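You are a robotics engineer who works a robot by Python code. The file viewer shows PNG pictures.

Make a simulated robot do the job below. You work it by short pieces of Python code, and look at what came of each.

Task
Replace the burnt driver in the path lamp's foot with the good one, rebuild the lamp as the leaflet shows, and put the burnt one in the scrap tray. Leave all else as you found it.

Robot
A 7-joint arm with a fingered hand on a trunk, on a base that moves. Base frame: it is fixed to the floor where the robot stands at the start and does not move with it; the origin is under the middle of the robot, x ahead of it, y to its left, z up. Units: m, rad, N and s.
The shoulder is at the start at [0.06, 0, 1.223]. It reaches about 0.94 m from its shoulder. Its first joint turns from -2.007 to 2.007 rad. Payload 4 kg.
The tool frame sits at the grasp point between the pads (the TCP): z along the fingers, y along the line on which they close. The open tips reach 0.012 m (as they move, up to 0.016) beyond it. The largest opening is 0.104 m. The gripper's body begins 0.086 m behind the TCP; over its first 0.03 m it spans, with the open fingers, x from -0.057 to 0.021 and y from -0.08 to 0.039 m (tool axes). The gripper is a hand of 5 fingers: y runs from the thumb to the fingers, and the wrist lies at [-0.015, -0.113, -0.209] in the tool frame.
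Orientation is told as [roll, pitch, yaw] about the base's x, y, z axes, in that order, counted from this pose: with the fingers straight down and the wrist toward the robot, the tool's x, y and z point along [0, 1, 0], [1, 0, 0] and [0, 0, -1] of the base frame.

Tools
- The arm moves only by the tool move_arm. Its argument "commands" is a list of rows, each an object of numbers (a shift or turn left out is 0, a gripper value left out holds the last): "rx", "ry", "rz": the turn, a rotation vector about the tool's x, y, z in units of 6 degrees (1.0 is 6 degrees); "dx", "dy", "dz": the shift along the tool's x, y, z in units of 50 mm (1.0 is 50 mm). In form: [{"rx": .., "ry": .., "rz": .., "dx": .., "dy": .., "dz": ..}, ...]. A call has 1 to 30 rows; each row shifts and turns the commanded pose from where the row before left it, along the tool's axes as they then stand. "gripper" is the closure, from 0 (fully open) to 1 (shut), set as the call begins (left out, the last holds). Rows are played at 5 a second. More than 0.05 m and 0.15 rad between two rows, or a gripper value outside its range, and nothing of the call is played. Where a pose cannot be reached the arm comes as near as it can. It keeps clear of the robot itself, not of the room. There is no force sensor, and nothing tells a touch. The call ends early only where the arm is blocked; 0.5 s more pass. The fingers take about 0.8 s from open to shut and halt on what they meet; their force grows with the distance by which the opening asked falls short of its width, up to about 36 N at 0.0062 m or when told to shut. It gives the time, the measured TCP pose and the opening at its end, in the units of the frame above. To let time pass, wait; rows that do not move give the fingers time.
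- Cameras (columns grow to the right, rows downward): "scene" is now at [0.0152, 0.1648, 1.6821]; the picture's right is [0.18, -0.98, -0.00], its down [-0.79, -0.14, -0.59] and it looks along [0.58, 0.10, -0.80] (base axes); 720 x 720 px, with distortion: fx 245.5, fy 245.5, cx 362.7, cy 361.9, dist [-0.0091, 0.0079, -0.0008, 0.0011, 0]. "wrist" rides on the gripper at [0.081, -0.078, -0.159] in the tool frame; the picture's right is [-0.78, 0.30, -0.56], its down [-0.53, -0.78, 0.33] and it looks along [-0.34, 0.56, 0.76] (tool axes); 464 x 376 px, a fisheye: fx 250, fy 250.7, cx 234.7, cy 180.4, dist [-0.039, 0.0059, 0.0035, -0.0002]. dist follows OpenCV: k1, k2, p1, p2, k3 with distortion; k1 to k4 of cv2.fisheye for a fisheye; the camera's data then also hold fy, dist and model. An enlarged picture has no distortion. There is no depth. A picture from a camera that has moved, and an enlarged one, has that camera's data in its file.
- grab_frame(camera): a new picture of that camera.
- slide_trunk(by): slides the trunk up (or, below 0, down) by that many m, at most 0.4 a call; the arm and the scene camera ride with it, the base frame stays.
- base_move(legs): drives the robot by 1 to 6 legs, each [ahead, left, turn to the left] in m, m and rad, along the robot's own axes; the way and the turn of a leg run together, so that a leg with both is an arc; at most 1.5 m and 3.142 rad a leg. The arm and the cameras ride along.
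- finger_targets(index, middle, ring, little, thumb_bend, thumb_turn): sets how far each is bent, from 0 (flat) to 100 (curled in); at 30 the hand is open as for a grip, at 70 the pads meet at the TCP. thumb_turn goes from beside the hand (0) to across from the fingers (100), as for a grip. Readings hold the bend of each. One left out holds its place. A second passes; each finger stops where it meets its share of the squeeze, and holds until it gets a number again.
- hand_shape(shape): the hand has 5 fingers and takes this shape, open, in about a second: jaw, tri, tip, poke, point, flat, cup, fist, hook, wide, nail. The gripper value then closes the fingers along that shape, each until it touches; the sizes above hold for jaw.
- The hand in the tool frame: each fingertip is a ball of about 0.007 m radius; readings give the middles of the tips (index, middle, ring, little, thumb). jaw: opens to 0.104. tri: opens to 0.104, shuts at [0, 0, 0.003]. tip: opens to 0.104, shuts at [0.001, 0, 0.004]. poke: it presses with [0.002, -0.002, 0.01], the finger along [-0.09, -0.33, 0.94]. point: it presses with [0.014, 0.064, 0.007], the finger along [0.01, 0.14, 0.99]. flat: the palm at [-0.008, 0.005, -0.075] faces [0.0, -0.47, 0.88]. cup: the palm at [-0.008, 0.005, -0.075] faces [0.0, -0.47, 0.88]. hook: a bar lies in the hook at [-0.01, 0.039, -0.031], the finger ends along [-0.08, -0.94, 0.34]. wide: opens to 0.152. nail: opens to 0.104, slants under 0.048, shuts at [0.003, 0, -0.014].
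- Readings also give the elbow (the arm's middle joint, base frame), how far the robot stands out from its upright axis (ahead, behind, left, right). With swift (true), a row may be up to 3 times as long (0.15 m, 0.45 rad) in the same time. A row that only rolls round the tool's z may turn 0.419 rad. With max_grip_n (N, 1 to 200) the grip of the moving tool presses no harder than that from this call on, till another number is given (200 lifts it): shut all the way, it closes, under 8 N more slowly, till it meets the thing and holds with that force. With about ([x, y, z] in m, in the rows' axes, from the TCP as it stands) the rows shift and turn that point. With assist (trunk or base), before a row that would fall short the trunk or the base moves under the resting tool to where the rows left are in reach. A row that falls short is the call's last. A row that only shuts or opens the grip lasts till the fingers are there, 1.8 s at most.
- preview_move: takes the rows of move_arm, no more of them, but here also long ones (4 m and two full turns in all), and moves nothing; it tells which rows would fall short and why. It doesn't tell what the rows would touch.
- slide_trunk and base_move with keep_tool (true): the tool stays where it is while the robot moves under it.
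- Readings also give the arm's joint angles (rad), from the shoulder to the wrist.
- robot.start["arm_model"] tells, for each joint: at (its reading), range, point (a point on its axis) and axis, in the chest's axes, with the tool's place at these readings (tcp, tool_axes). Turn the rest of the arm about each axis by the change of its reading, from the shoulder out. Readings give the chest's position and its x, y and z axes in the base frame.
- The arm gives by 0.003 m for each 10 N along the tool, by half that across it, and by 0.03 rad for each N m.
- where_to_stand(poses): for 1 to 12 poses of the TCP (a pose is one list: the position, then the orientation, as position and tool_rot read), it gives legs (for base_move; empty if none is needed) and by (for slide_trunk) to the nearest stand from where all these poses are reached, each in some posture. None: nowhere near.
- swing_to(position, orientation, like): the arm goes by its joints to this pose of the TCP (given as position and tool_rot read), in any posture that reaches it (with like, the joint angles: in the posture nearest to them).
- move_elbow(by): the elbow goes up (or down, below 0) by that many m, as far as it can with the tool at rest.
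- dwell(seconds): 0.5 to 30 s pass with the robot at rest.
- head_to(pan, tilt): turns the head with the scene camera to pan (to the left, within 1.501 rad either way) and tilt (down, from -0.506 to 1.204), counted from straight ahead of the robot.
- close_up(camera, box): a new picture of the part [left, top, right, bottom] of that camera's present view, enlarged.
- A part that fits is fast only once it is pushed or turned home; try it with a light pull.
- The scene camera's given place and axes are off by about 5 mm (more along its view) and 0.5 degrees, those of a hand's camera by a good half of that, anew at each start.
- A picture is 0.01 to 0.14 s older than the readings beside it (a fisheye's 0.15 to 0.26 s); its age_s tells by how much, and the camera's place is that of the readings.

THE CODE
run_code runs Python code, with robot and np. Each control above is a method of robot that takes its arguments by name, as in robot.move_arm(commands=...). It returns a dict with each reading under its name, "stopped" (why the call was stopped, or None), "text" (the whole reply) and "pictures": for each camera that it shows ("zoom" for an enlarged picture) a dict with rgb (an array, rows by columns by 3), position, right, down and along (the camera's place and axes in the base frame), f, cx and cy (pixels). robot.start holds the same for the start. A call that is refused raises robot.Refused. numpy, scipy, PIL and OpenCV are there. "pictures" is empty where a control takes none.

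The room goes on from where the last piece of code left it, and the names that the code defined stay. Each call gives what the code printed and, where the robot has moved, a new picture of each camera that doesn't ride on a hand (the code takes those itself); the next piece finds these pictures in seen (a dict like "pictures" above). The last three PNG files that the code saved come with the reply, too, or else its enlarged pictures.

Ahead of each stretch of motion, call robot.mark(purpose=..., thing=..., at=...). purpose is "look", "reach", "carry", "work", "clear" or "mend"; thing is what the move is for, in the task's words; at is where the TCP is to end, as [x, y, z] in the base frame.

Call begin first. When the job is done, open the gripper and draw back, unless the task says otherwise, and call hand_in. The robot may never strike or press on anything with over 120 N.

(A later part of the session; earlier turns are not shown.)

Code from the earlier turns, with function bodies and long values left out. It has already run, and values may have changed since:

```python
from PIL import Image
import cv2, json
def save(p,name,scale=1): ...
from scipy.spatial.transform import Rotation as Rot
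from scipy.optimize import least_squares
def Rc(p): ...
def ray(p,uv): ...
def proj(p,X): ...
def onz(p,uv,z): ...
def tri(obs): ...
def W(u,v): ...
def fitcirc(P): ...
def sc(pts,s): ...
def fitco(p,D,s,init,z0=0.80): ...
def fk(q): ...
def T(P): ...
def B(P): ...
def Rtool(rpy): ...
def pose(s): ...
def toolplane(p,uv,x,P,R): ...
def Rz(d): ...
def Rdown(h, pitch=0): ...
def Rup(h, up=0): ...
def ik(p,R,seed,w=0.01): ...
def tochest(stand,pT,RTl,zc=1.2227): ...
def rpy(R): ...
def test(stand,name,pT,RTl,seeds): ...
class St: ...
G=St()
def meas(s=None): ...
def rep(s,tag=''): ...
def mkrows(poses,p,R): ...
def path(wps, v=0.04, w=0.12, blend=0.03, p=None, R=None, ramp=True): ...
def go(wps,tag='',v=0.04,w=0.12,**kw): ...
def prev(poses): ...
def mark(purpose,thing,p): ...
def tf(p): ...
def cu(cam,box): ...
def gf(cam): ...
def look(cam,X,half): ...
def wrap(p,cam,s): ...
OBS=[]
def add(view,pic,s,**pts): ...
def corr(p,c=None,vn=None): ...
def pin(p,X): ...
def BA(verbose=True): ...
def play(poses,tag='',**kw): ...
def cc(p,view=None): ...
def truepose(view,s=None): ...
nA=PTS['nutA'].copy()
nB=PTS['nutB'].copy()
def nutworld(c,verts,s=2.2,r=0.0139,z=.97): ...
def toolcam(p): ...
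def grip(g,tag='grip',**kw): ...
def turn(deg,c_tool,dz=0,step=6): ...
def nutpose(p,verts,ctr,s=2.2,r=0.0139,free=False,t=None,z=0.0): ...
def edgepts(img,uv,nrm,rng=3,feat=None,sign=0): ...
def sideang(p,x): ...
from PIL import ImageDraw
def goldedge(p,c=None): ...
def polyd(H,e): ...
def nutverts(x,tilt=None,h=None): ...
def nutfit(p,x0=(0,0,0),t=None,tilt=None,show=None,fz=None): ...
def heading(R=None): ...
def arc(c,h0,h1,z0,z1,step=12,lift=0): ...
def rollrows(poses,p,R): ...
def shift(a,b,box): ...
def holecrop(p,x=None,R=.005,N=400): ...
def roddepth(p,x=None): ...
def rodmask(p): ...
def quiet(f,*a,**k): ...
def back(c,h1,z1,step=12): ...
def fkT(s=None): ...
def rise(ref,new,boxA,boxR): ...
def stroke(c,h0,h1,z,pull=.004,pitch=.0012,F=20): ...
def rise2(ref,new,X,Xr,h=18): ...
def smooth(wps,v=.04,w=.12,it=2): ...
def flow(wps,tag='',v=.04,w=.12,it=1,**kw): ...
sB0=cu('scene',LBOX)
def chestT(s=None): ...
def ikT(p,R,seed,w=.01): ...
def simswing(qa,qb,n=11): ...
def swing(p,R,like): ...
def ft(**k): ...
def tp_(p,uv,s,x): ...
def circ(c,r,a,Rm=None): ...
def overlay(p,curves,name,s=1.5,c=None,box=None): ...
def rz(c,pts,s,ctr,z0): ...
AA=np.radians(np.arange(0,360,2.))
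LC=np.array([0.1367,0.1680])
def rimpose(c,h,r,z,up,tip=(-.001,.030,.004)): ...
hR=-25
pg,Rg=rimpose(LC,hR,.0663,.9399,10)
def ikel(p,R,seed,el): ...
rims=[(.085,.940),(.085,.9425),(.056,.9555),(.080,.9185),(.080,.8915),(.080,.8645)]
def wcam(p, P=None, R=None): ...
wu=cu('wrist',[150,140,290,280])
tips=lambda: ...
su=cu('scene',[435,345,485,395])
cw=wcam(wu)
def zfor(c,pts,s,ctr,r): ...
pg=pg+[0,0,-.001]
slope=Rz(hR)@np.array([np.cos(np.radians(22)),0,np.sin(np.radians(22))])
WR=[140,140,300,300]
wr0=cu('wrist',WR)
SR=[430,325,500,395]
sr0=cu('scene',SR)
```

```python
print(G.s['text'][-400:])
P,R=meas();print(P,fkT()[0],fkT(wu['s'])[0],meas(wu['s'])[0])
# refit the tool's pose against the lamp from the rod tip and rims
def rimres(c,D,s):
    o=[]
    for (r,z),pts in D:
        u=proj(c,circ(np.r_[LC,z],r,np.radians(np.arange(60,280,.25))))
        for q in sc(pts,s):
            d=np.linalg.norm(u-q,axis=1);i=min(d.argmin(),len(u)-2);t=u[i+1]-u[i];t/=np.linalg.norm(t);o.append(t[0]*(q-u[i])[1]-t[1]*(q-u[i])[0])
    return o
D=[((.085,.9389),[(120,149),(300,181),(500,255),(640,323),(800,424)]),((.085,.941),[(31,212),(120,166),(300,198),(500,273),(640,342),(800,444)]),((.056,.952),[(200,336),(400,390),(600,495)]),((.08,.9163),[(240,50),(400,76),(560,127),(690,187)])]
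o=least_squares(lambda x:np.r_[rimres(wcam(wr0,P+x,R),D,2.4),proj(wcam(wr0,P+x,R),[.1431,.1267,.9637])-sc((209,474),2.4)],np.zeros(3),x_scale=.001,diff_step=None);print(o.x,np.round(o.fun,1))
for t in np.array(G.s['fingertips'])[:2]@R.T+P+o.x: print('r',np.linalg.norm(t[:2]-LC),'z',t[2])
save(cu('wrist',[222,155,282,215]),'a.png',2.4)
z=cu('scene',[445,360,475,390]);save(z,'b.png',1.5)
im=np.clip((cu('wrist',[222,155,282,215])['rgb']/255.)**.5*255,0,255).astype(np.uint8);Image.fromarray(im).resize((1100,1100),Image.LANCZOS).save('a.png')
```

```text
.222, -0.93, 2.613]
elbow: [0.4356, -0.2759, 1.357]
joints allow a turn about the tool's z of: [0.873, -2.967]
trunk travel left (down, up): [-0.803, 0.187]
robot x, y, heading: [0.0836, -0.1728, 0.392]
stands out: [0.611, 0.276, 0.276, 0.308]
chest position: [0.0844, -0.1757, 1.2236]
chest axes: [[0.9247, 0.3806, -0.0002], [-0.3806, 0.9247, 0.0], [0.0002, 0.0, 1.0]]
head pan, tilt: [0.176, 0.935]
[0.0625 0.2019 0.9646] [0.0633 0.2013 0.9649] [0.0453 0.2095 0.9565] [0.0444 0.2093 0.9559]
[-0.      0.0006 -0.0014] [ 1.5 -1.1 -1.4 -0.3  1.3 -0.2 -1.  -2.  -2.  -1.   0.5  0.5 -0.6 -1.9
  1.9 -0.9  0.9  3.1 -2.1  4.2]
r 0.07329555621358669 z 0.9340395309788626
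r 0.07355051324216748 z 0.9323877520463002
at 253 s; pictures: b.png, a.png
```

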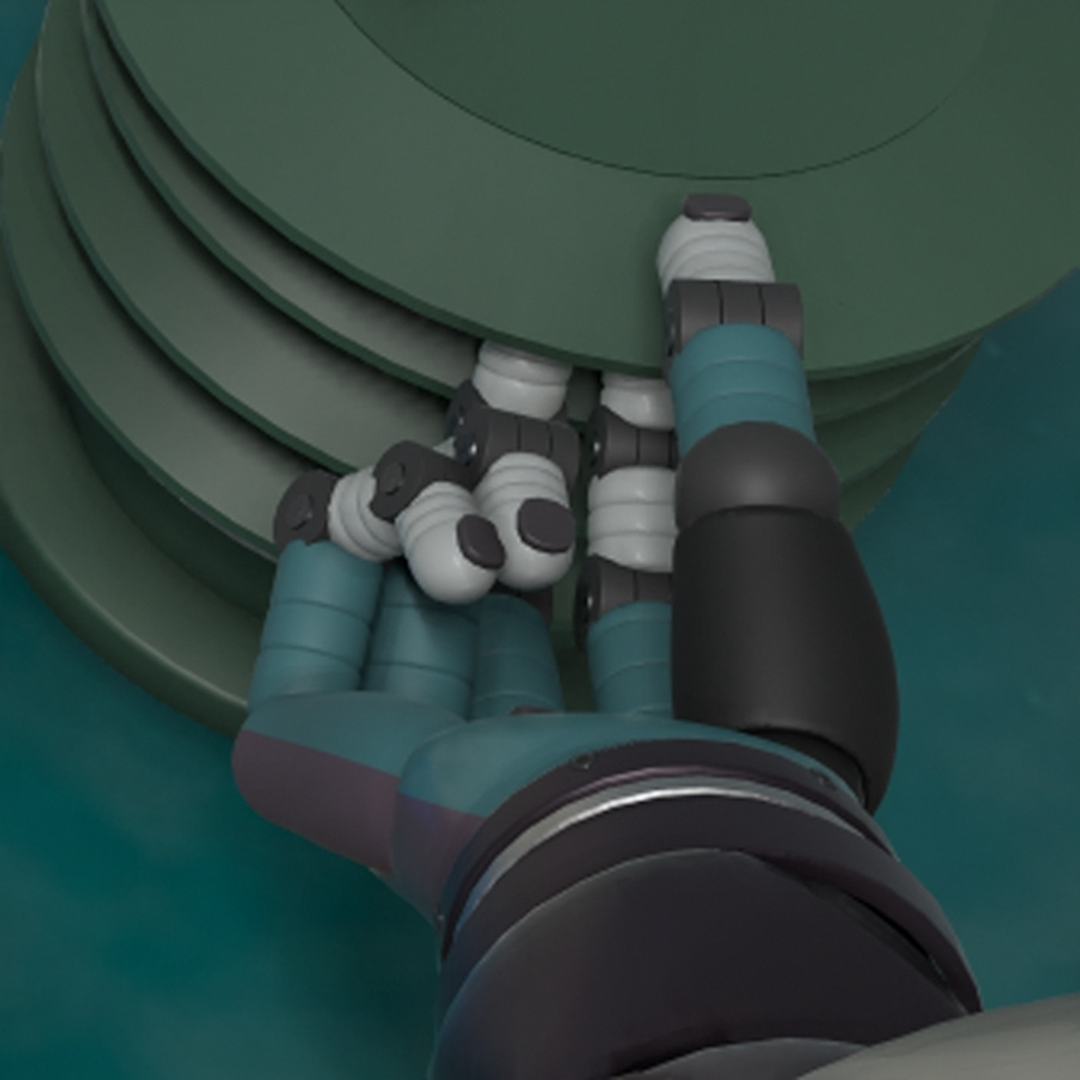

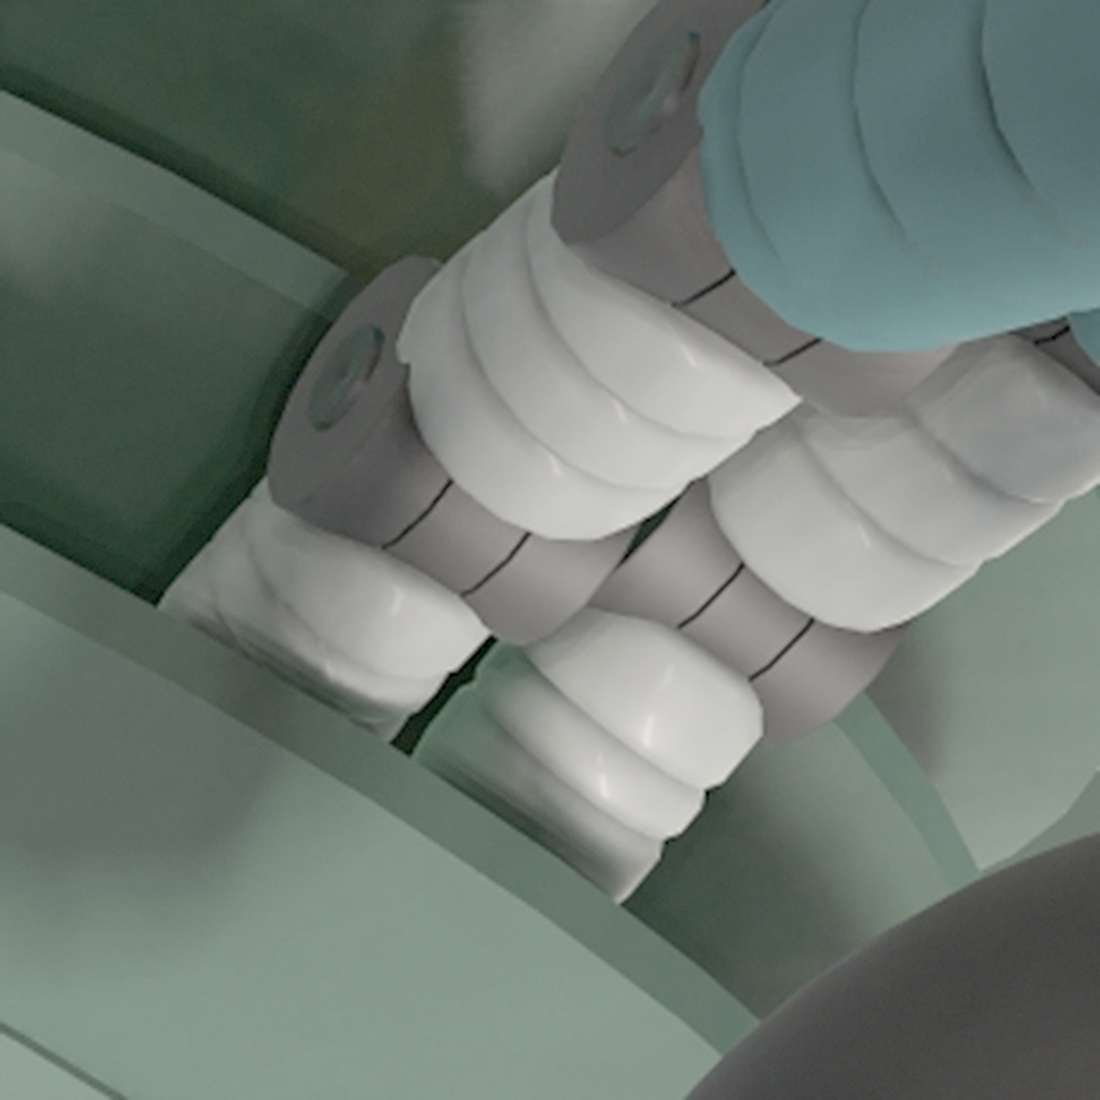

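```python
def rewarp(src,dst):
    k=dst['f']/src['f'];return cv2.warpAffine(src['rgb'],np.array([[k,0,dst['cx']-src['cx']*k],[0,k,dst['cy']-src['cy']*k]]),dst['rgb'].shape[1::-1],flags=cv2.INTER_CUBIC)
now=cu('scene',SR);ref=rewarp(sB0,now)
for n,b in dict(label=(90,95,215,130),rodA=(238,240,275,285),roofL=(108,200,130,260),roofNear=(160,335,260,420),disc=(230,290,330,360),l2=(110,380,170,450),foot=(50,440,130,560)).items():
    try:print(n,shift(ref,now['rgb'],b))
    except Exception as e:print(n,'fail')
Image.fromarray(np.hstack([ref,now['rgb']])).save('a.png')
g=lambda im:np.clip((im/255.)**.5*255,0,255).astype(np.uint8)
Image.fromarray(g(OBS[-1][1]['rgb'])) if False else None
z=cu('wrist',[150,150,240,240]);Image.fromarray(np.clip((z['rgb']/255.)**.4*300,0,255).astype(np.uint8)).resize((1100,1100),Image.LANCZOS).save('b.png')
```

```text
label (array([-1.78,  1.24]), 0.971)
rodA (array([ -3.24, -12.46]), 0.991)
roofL (array([ -1.7 , -10.83]), 0.972)
roofNear (array([ -7.27, -19.47]), 0.989)
disc (array([ -2.86, -13.36]), 0.911)
l2 (array([ -1.72, -13.05]), 0.995)
foot (array([ -1.26, -12.17]), 0.994)
at 253 s; pictures: a.png, b.png
```

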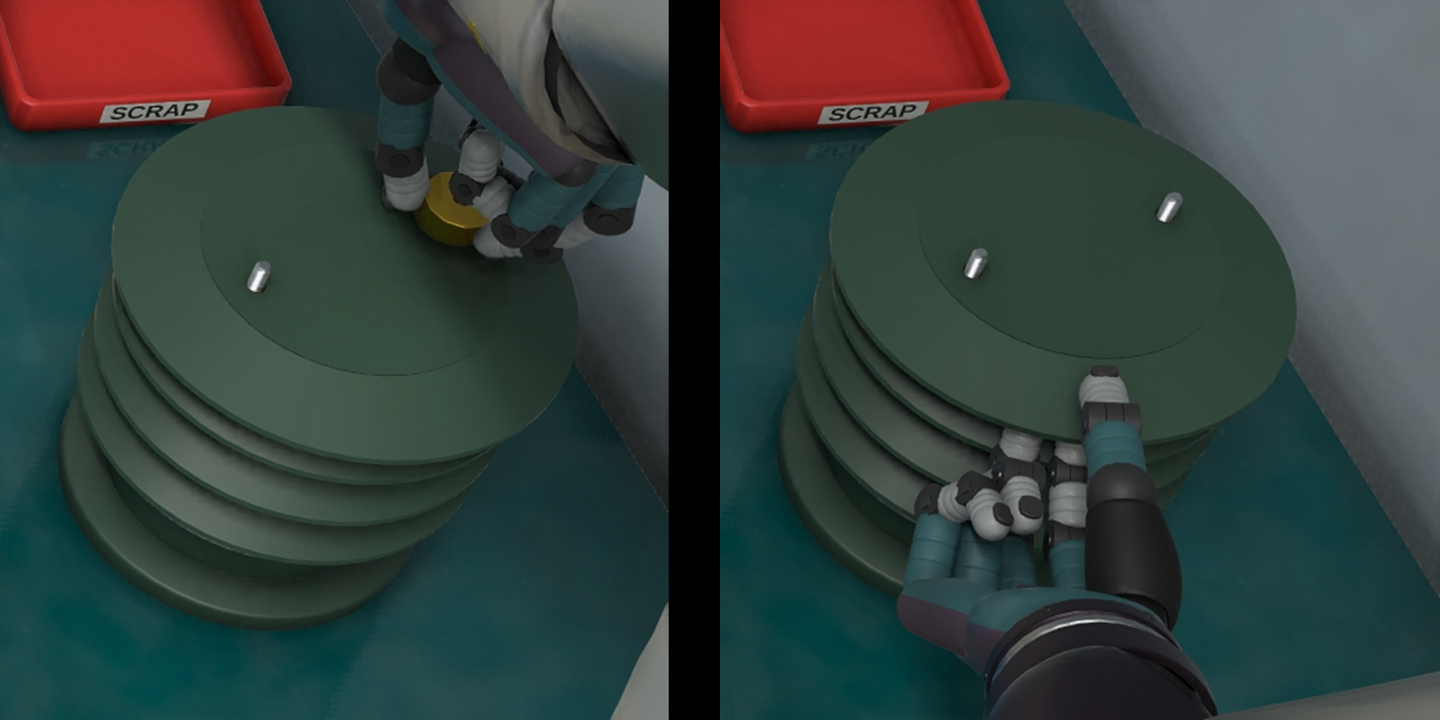

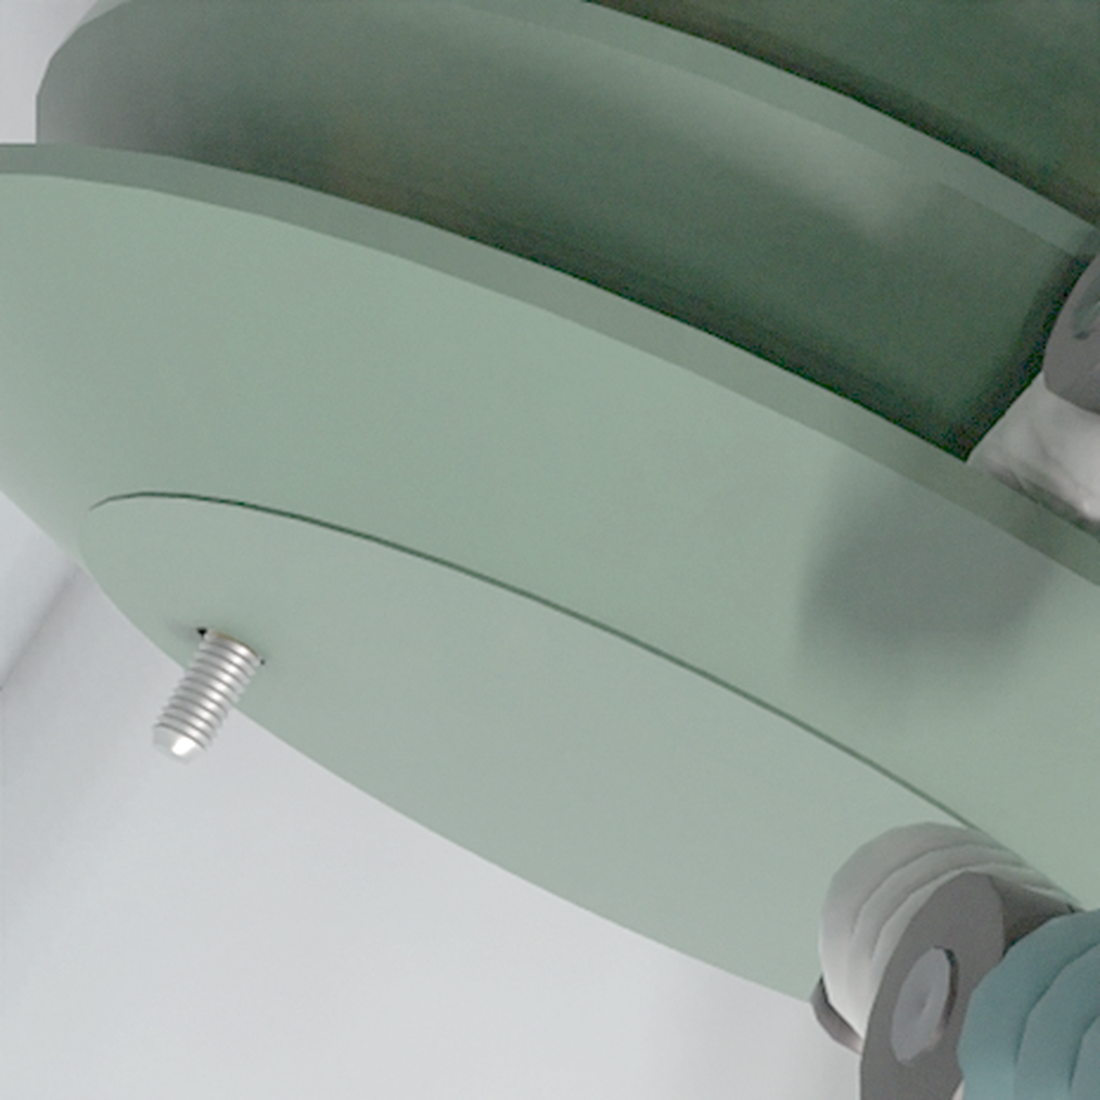

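```python
s=robot.dwell(seconds=0.5);rep(s);print(fkT()[0],s['fingertips'],s['chest axes'])
wr1=cu('wrist',WR);sr1=cu('scene',SR)
def fitcurves(views,model,x0,iters=4,rng=(6,4,3,2),xs=None,prior=None,show=None,minG=2.0):
    # views: list of (pic,cam,mask fn or None); model(x,k)-> list of (points Nx3, sign) for view k
    x=np.array(x0,float)
    for it in range(iters):
        data=[]
        for k,(p,c,mk) in enumerate(views):
            for j,(P3,sg) in enumerate(model(x,k)):
                u=proj(c,P3);t=np.gradient(u,axis=0);n=np.c_[t[:,1],-t[:,0]];n/=np.linalg.norm(n,axis=1)[:,None]+1e-12
                H=p['rgb'].shape[0];ok=(u.min(1)>8)&(u.max(1)<H-8)
                if mk is not None: ok&=mk(u)
                im=np.log(p['rgb'].astype(float)+6)*60
                e,g=edgepts(im,u,n,rng[min(it,len(rng)-1)],feat=None if sg==0 else [.33,.34,.33],sign=sg);ok&=g>minG
                data.append((k,j,ok,e,n))
        def res(x):
            M=[model(x,k) for k in range(len(views))];r=[]
            for k,j,ok,e,n in data: r.append((((proj(views[k][1],M[k][j][0])-e)*n).sum(1))[ok])
            if prior is not None:r.append(prior(x))
            return np.concatenate(r)
        o=least_squares(res,x,x_scale=1e-3 if xs is None else xs,loss='cauchy',f_scale=.7);x=o.x
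    print('fit n',len(o.fun),'med',round(float(np.median(np.abs(o.fun))),2))
    if show:
        for k,(p,c,mk) in enumerate(views):
            if not show[k]:continue
            s=1100/p['rgb'].shape[0];im=Image.fromarray(np.clip((p['rgb']/255.)**.7*270,0,255).astype(np.uint8)).resize((1100,1100),Image.LANCZOS);d=ImageDraw.Draw(im)
            for P3,_ in model(x,k):
                for q in proj(c,P3)*s+(s-1)/2:d.ellipse([q[0]-1,q[1]-1,q[0]+1,q[1]+1],fill='red')
            for kk,j,ok,e,n in data:
                if kk==k:
                    for q in e[ok]*s+(s-1)/2:d.point(tuple(q),fill='cyan')
            im.save(show[k])
    return x
c1=corr(sr1);print(c1['position'],corr(sB0)['position'])
print('rods',onz(c1,sc((391,379),1.5),.966),onz(c1,sc((684,295),1.5),.966))
save(sr1,'a.png',1.5);Image.fromarray(np.clip((wr1['rgb']/255.)**.6*280,0,255).astype(np.uint8)).resize((1113,1113),Image.LANCZOS).save('b.png')
```

```text
t 253.1 stop None pos [0.0653 0.1997 0.9655] err mm [-2.6  0.7 -1.2] rot [0.19 0.59 0.21] open 0.0205 q [ 0.78  1.18  0.51  2.03 -0.22 -0.94  2.61] elb [-0.26  0.21  1.36]
[0.0657 0.2002 0.9659] [[0.0059, 0.0312, 0.0034], [-0.0123, 0.0347, 0.0071], [-0.0238, -0.0137, -0.0564], [-0.0342, -0.0127, -0.0614], [0.0027, -0.0041, 0.002]] [[0.9247, 0.3806, -0.0009], [-0.3806, 0.9247, 0.0002], [0.0009, 0.0002, 1.0]]
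[-0.3672  0.6743  1.6877] [-0.3648  0.6741  1.6867]
rods [0.137  0.2072 0.966 ] [0.1465 0.1239 0.966 ]
at 254 s; pictures: scene, a.png, b.png
```

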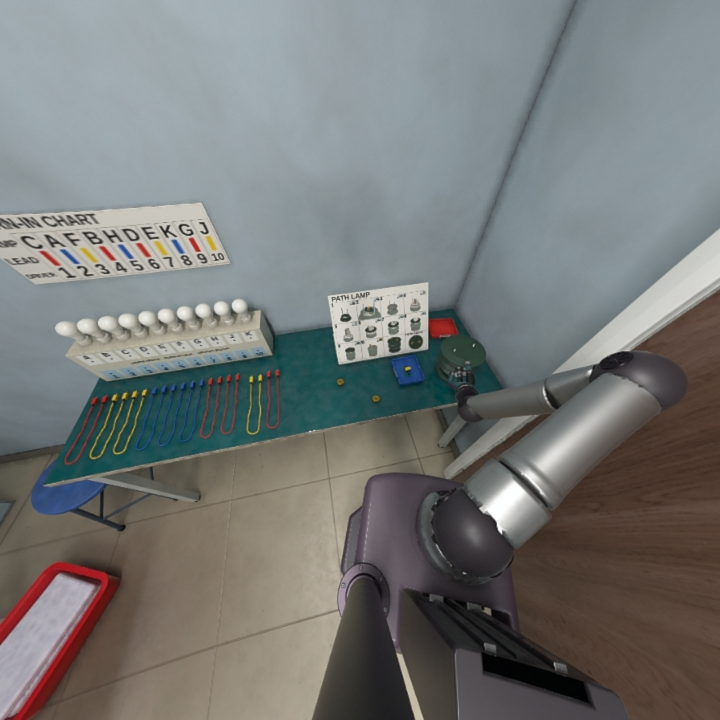

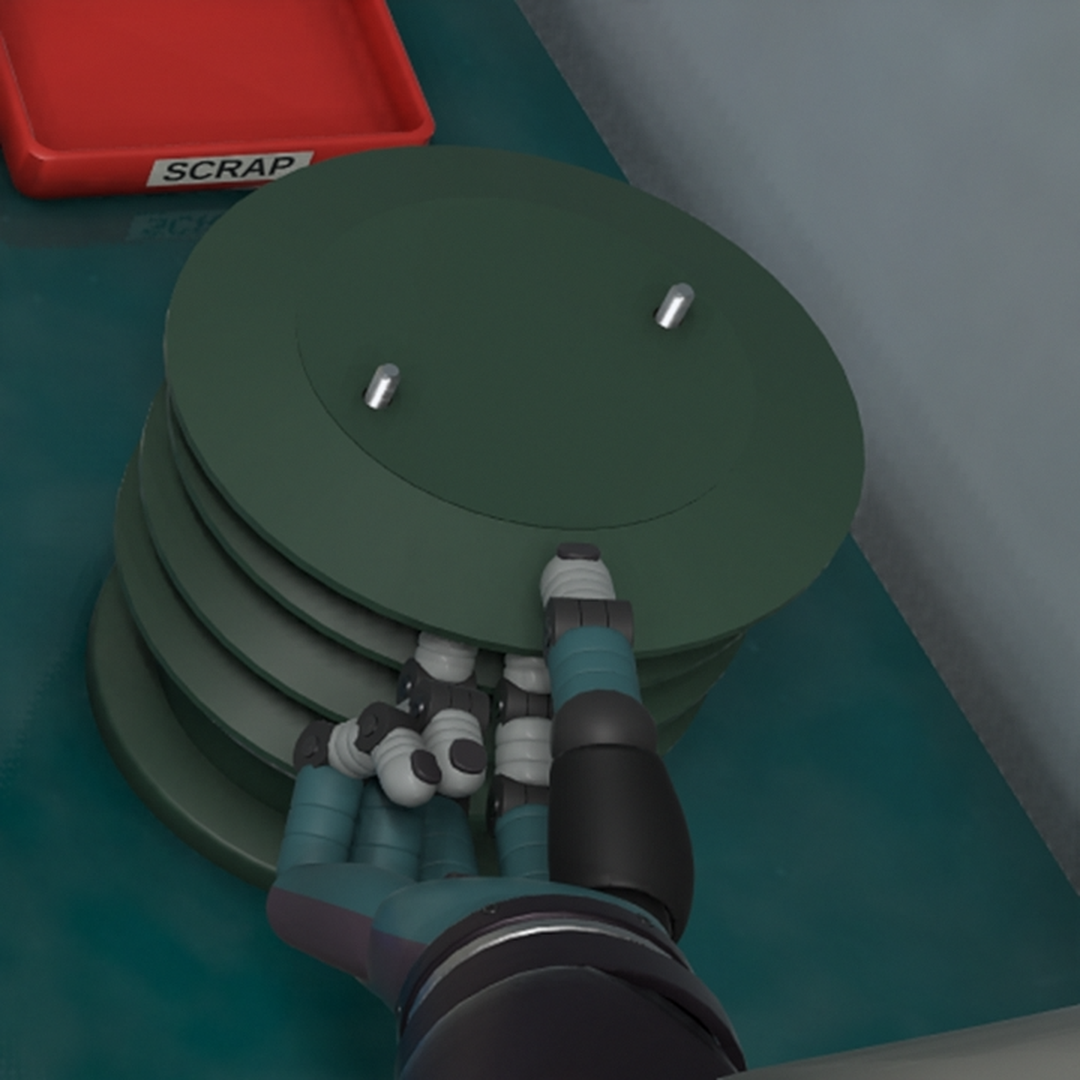

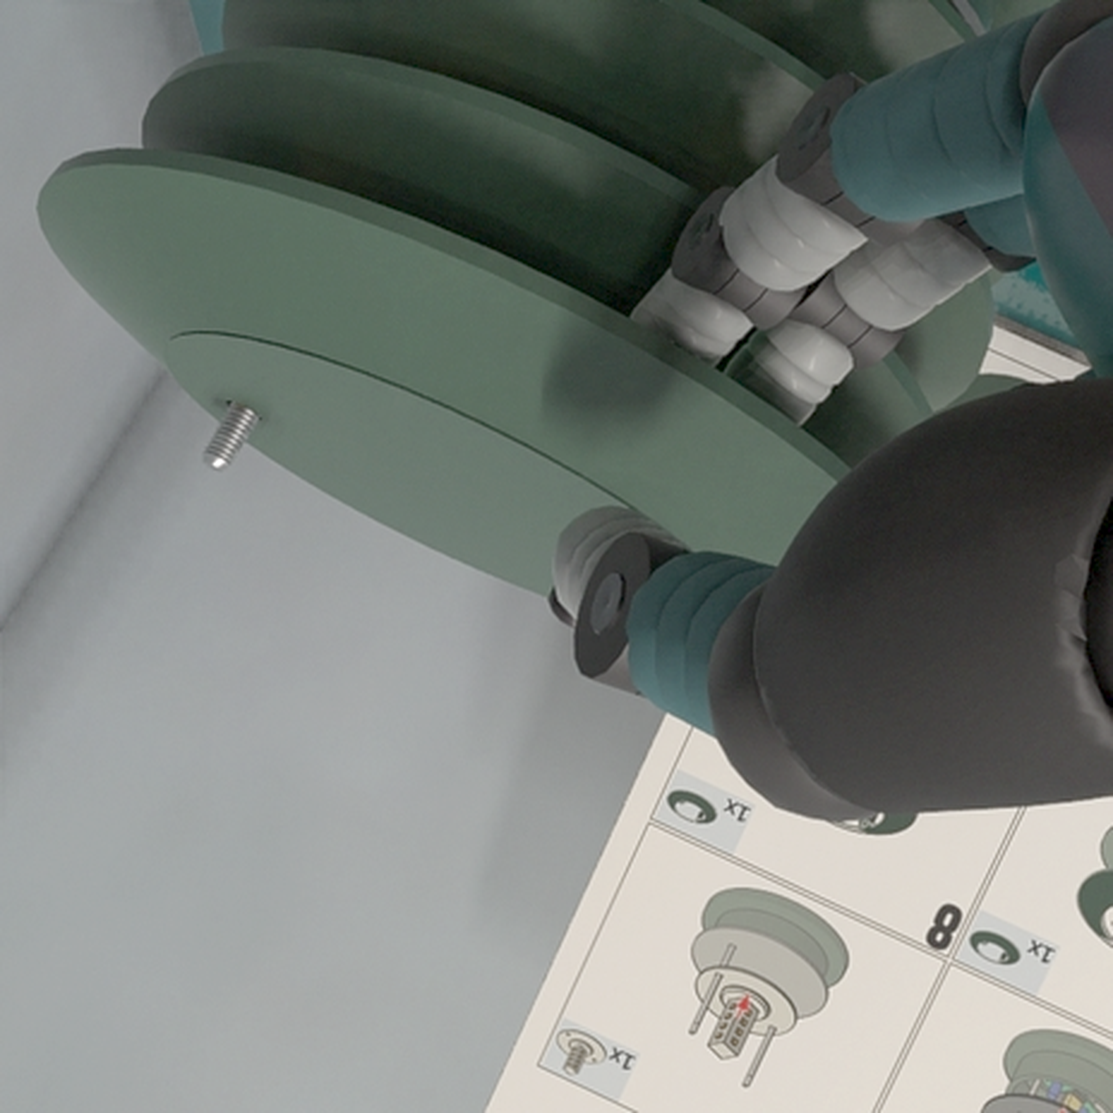

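```python
mark('mend','roof of the path lamp',G.p-.012*slope)
go([(G.p-.012*slope,Rg,.006)],'ease');print(G.s['fingertips'])
wr2=cu('wrist',WR);sr2=cu('scene',SR)
def arcs(c,Rm,spec):
    return [(circ(np.array([0,0,z]),r,np.radians(np.arange(a0,a1,2.)))@Rm.T+c,sg) for r,z,a0,a1,sg in spec]
def tiltR(a,b): return Rot.from_rotvec([a,b,0]).as_matrix()
ROOF_S=[(.085,.0025,-115,55,0),(.085,0,70,135,0),(.085,0,185,235,0),(.056,.0145,95,150,0),(.056,.0145,175,215,0)]
def lampfit(p,c0,show=None):
    c=corr(p)
    x=fitcurves([(p,c,None)],lambda x,k:arcs(np.r_[x[:3]],tiltR(x[3],x[4]),ROOF_S),np.r_[c0,.940,0,0],xs=[.001]*3+[.01]*2,rng=(10,6,3,2),prior=lambda x:[(x[2]-.940)*3e3],show=[show])
    y=fitcurves([(p,c,None)],lambda x,k:arcs(np.r_[x[:2],0],np.eye(3),[(.080,.918,75,135,0),(.080,.918,185,205,0),(.080,.891,65,125,0),(.080,.891,190,210,0),(.080,.864,65,120,0)]),c0,rng=(8,4,2,2))
    print('roof',x[:3],np.degrees(x[3:]),'louvres',y);return x,y
lampfit(sB0,[.1375,.168]);lampfit(sr1,[.145,.164],'a.png');lampfit(sr2,[.145,.164],'b.png')
Image.fromarray(np.clip((wr2['rgb']/255.)**.6*280,0,255).astype(np.uint8)).resize((1113,1113),Image.LANCZOS).save('c.png')
```

```text
ease t 255.4 stop None pos [0.0582 0.2018 0.9624] err mm [ 0.4 -1.9  0.1] rot [-0.07  0.08 -0.02] open 0.0207 q [ 0.78  1.2   0.51  2.05 -0.24 -0.97  2.61] elb [-0.26  0.21  1.35]
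[[0.0059, 0.0312, 0.0034], [-0.0149, 0.0367, 0.0098], [-0.0238, -0.0137, -0.0564], [-0.0342, -0.0127, -0.0614], [0.0027, -0.0041, 0.002]]
fit n 170 med 0.34
fit n 89 med 0.44
roof [0.135  0.1696 0.9433] [-0.1455 -0.5832] louvres [0.1379 0.1672]
fit n 185 med 0.3
fit n 81 med 0.41
roof [0.1425 0.166  0.9432] [-0.4896  1.6754] louvres [0.1456 0.1638]
fit n 181 med 0.36
fit n 83 med 0.56
roof [0.1438 0.1657 0.9432] [-0.3678  0.4283] louvres [0.147  0.1633]
at 255 s; pictures: scene, a.png, b.png, c.png
```

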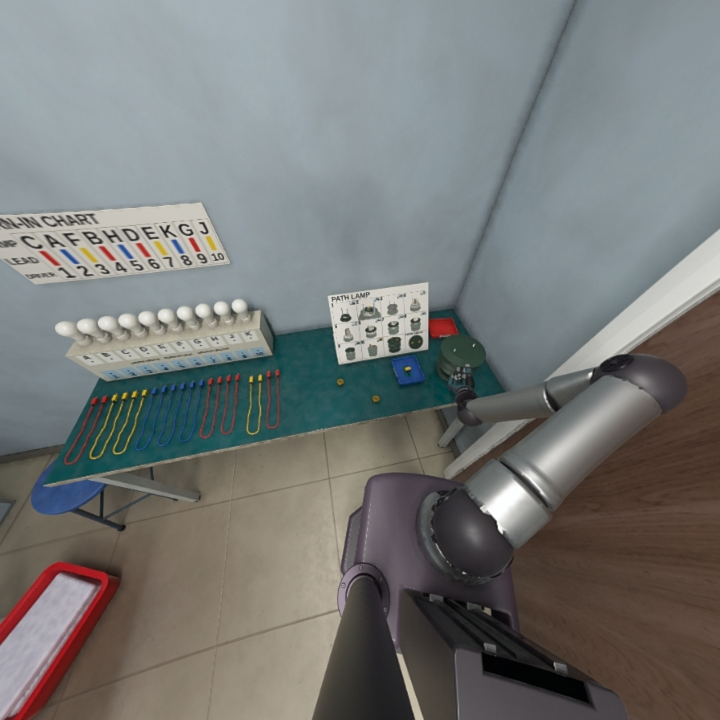

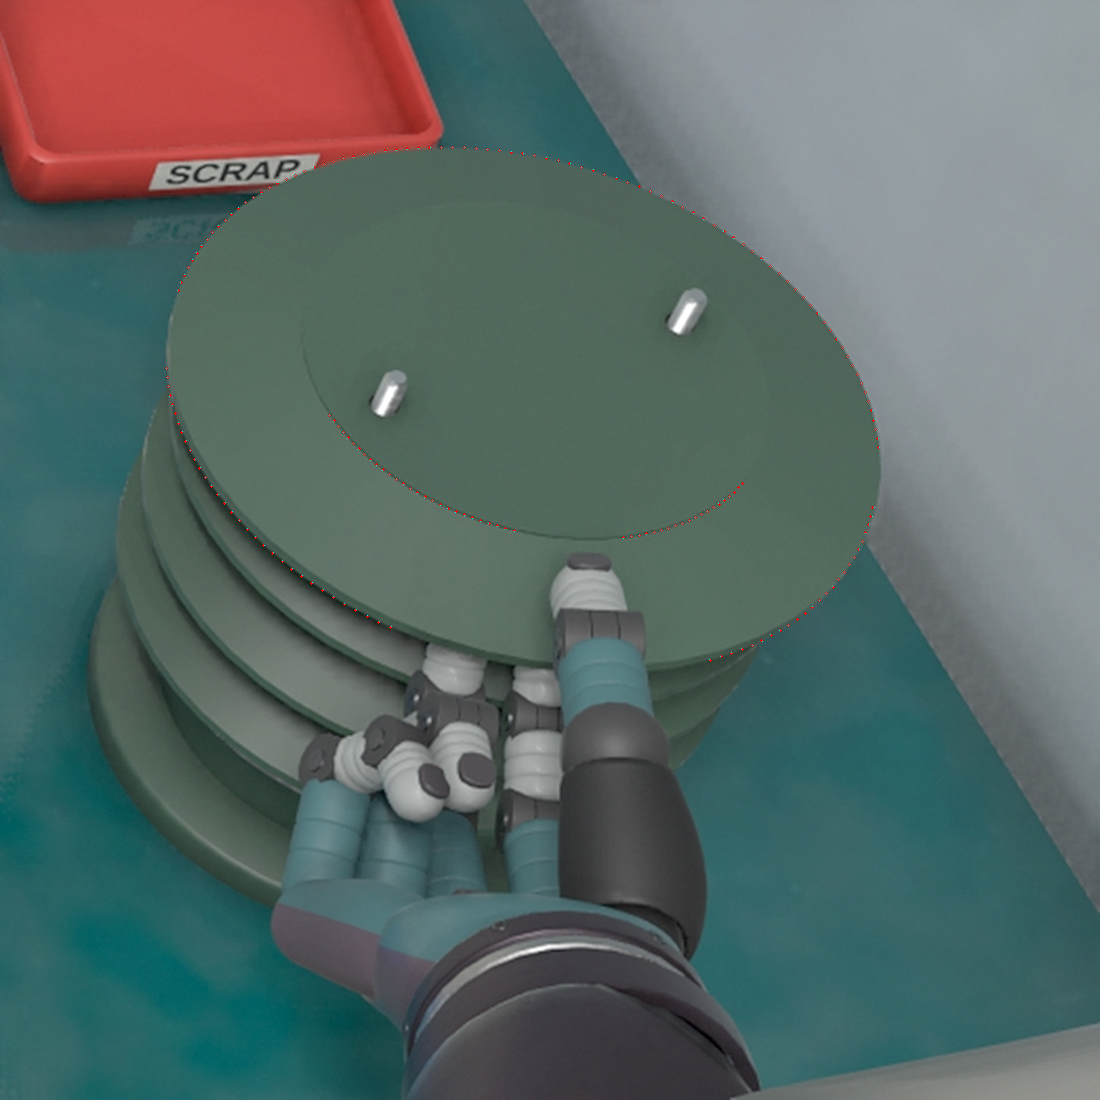

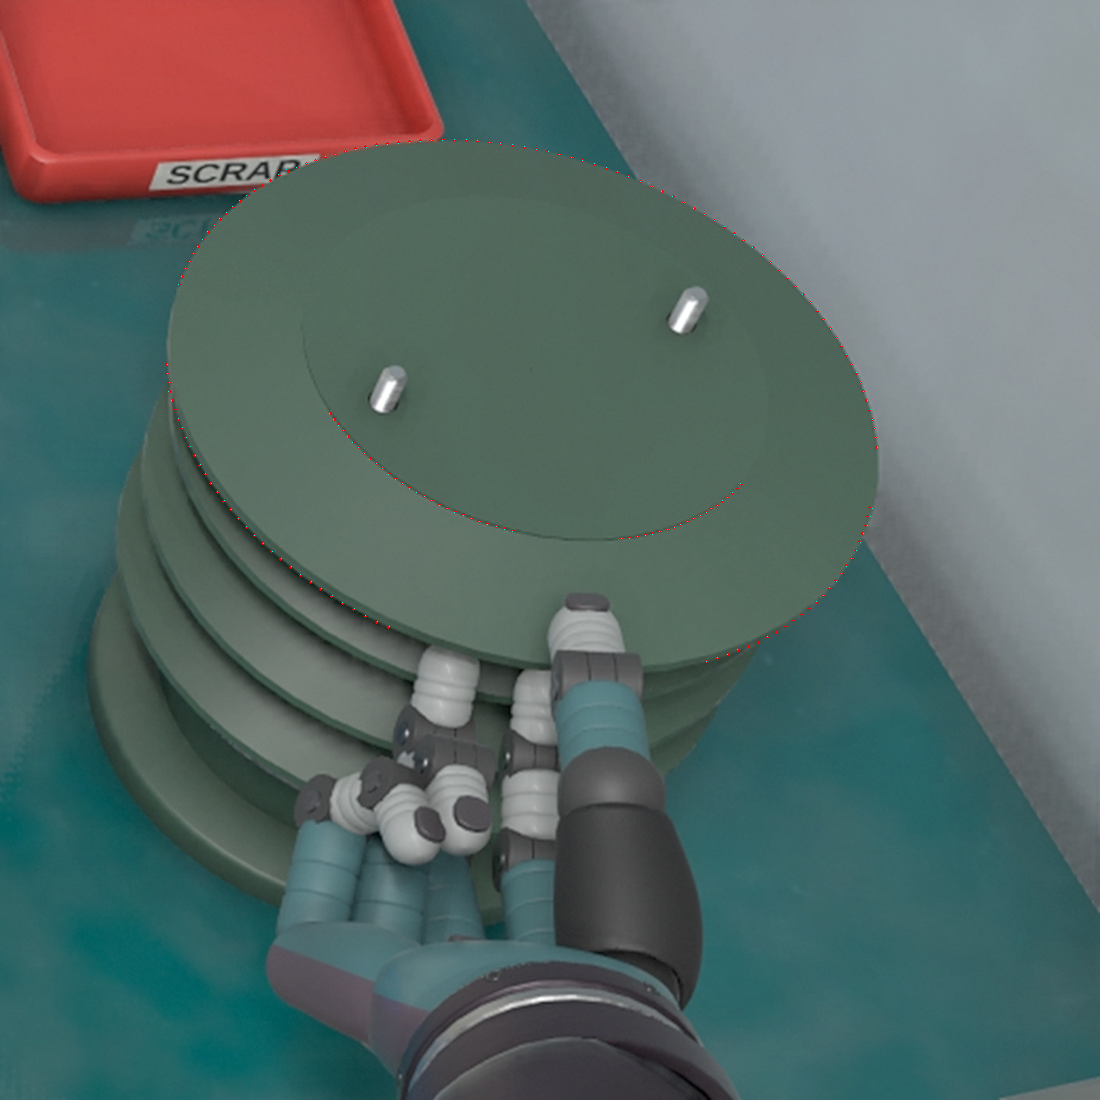

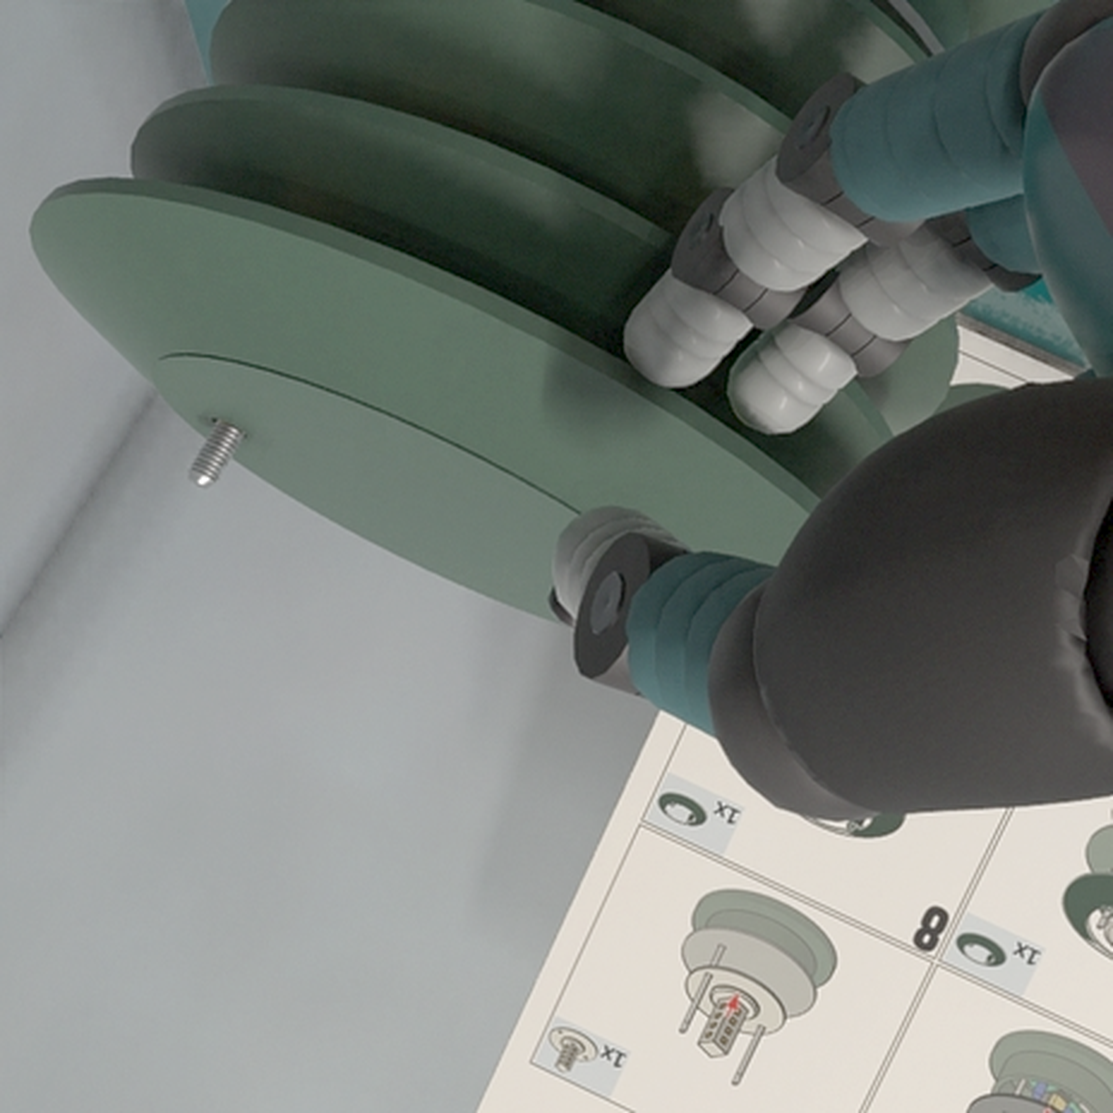

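```python
def bright(p,name,g=.5,k=270,N=1100): Image.fromarray(np.clip((p['rgb']/255.)**g*k,0,255).astype(np.uint8)).resize((N,N),Image.LANCZOS).save(name)
bright(cu('wrist',[235,160,295,220]),'a.png',.6)
bright(cu('scene',[447,364,471,388]),'b.png',.8)
s=robot.dwell(seconds=0.5);rep(s);print(s['fingertips'],s['bend'])
```

```text
t 256.0 stop None pos [0.0571 0.204  0.962 ] err mm [-0.7  0.3 -0.3] rot [-0.07  0.08 -0.02] open 0.0207 q [ 0.78  1.2   0.51  2.05 -0.24 -0.98  2.61] elb [-0.26  0.21  1.35]
[[0.0059, 0.0312, 0.0034], [-0.0149, 0.0367, 0.0098], [-0.0238, -0.0137, -0.0564], [-0.0342, -0.0127, -0.0614], [0.0027, -0.0041, 0.002]] [51.0, 44.0, 96.0, 96.0, 73.0, 100.0]
at 256 s; pictures: scene, a.png, b.png
```

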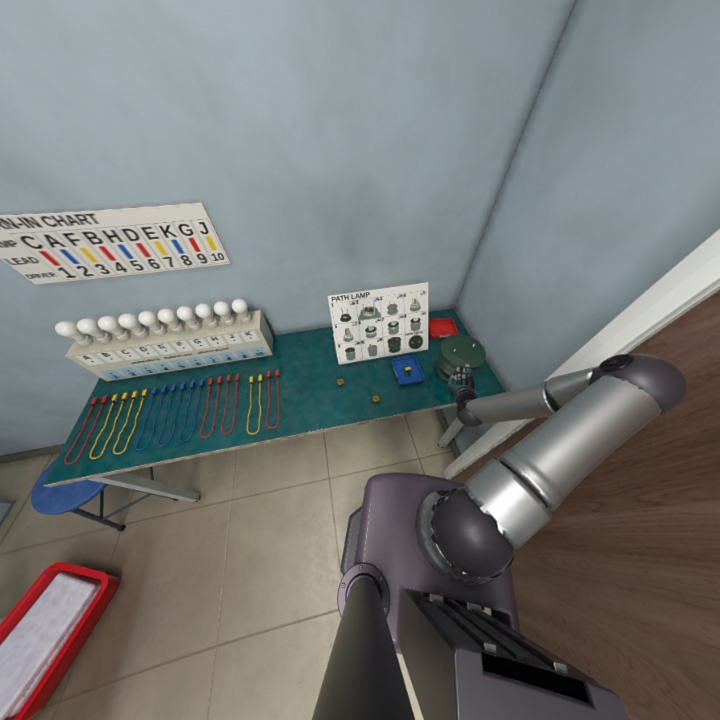

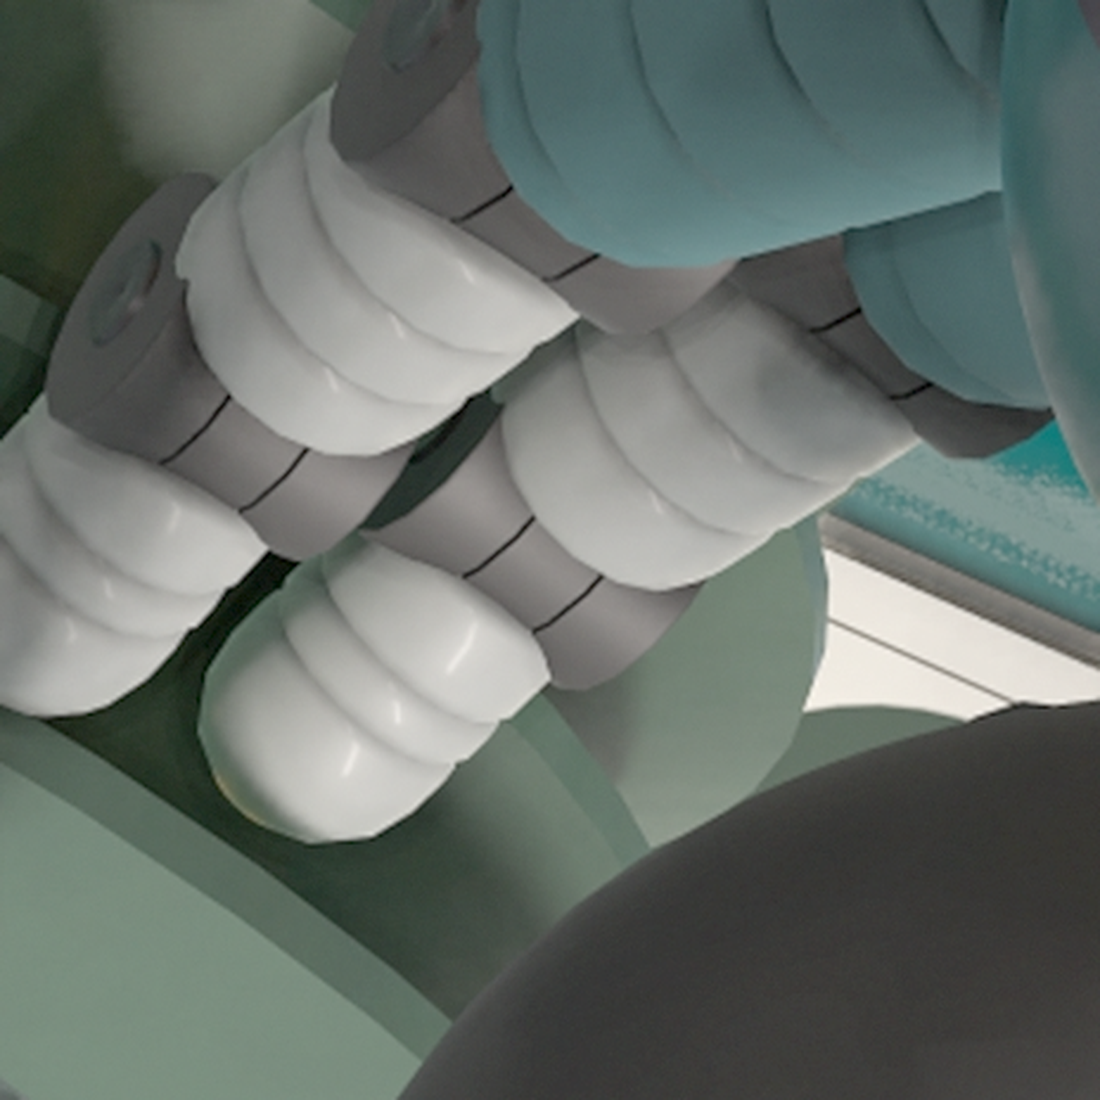

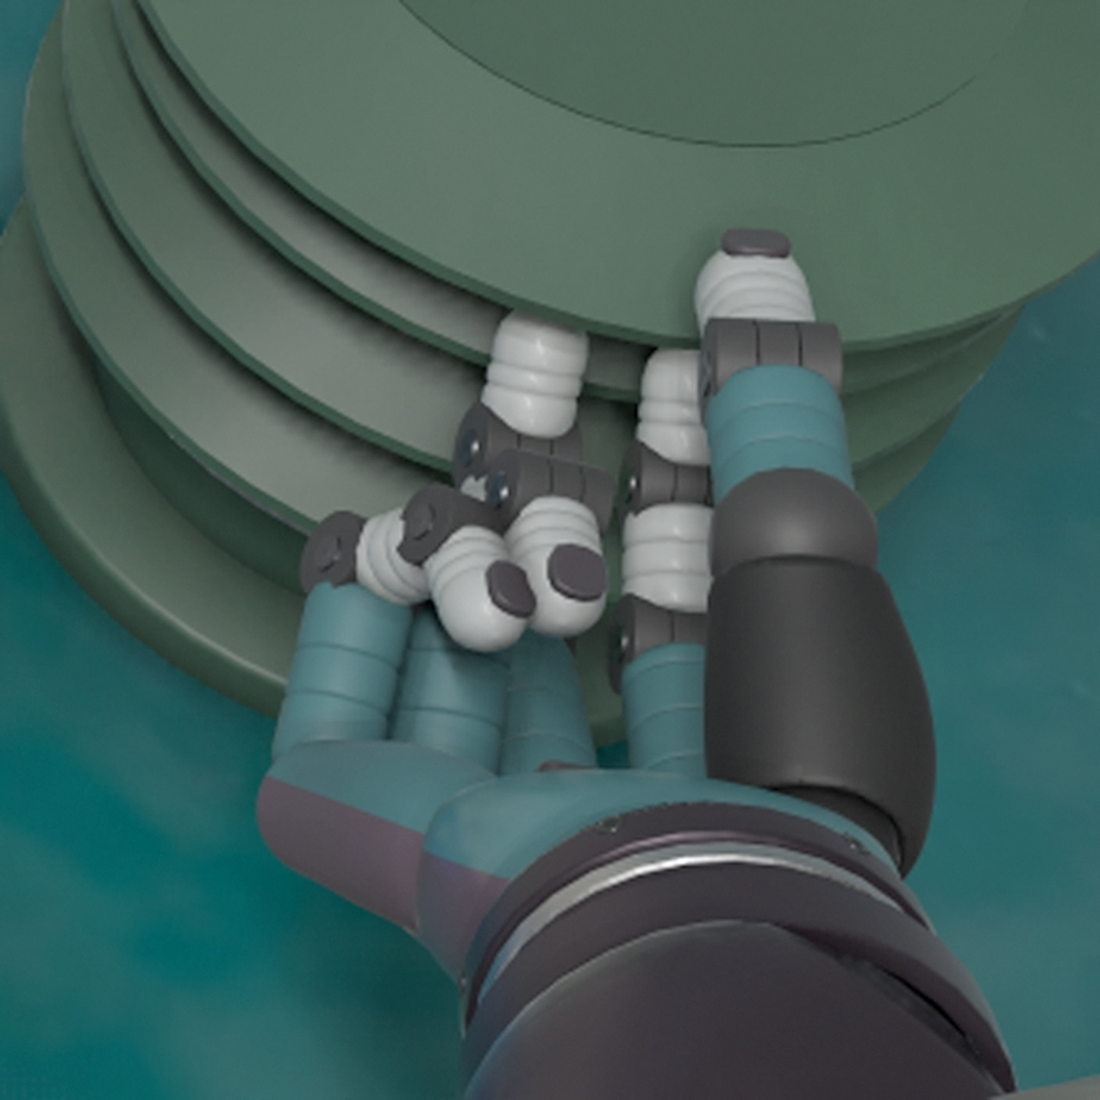

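```python
LC=np.array([0.1464,0.1641])
pl=np.r_[LC-.14*np.array([np.cos(np.radians(hR)),np.sin(np.radians(hR))]),.892];Rl=Rup(hR,20)
mark('look','roof of the path lamp',pl)
flow([(G.p-.03*slope,Rg,.02),(pl,Rl,.03)],'look')
print(G.s['fingertips'])
wl=look('wrist',np.r_[LC,.92],62);bright(wl,'a.png',.5,290)
bright(gf('wrist'),'b.png',.6)
```

```text
look t 257.5 stop None pos [0.0176 0.2238 0.8927] err mm [-1.9  0.6  0.7] rot [ 0.14 -0.05  0.  ] open 0.0204 q [ 0.81  1.54  0.39  1.96 -0.53 -1.32  2.61] elb [-0.26  0.18  1.23]
[[0.0059, 0.0312, 0.0034], [-0.0149, 0.0367, 0.0098], [-0.0238, -0.0137, -0.0564], [-0.0342, -0.0127, -0.0614], [0.0027, -0.0041, 0.002]]
at 257 s; pictures: scene, a.png, b.png
```

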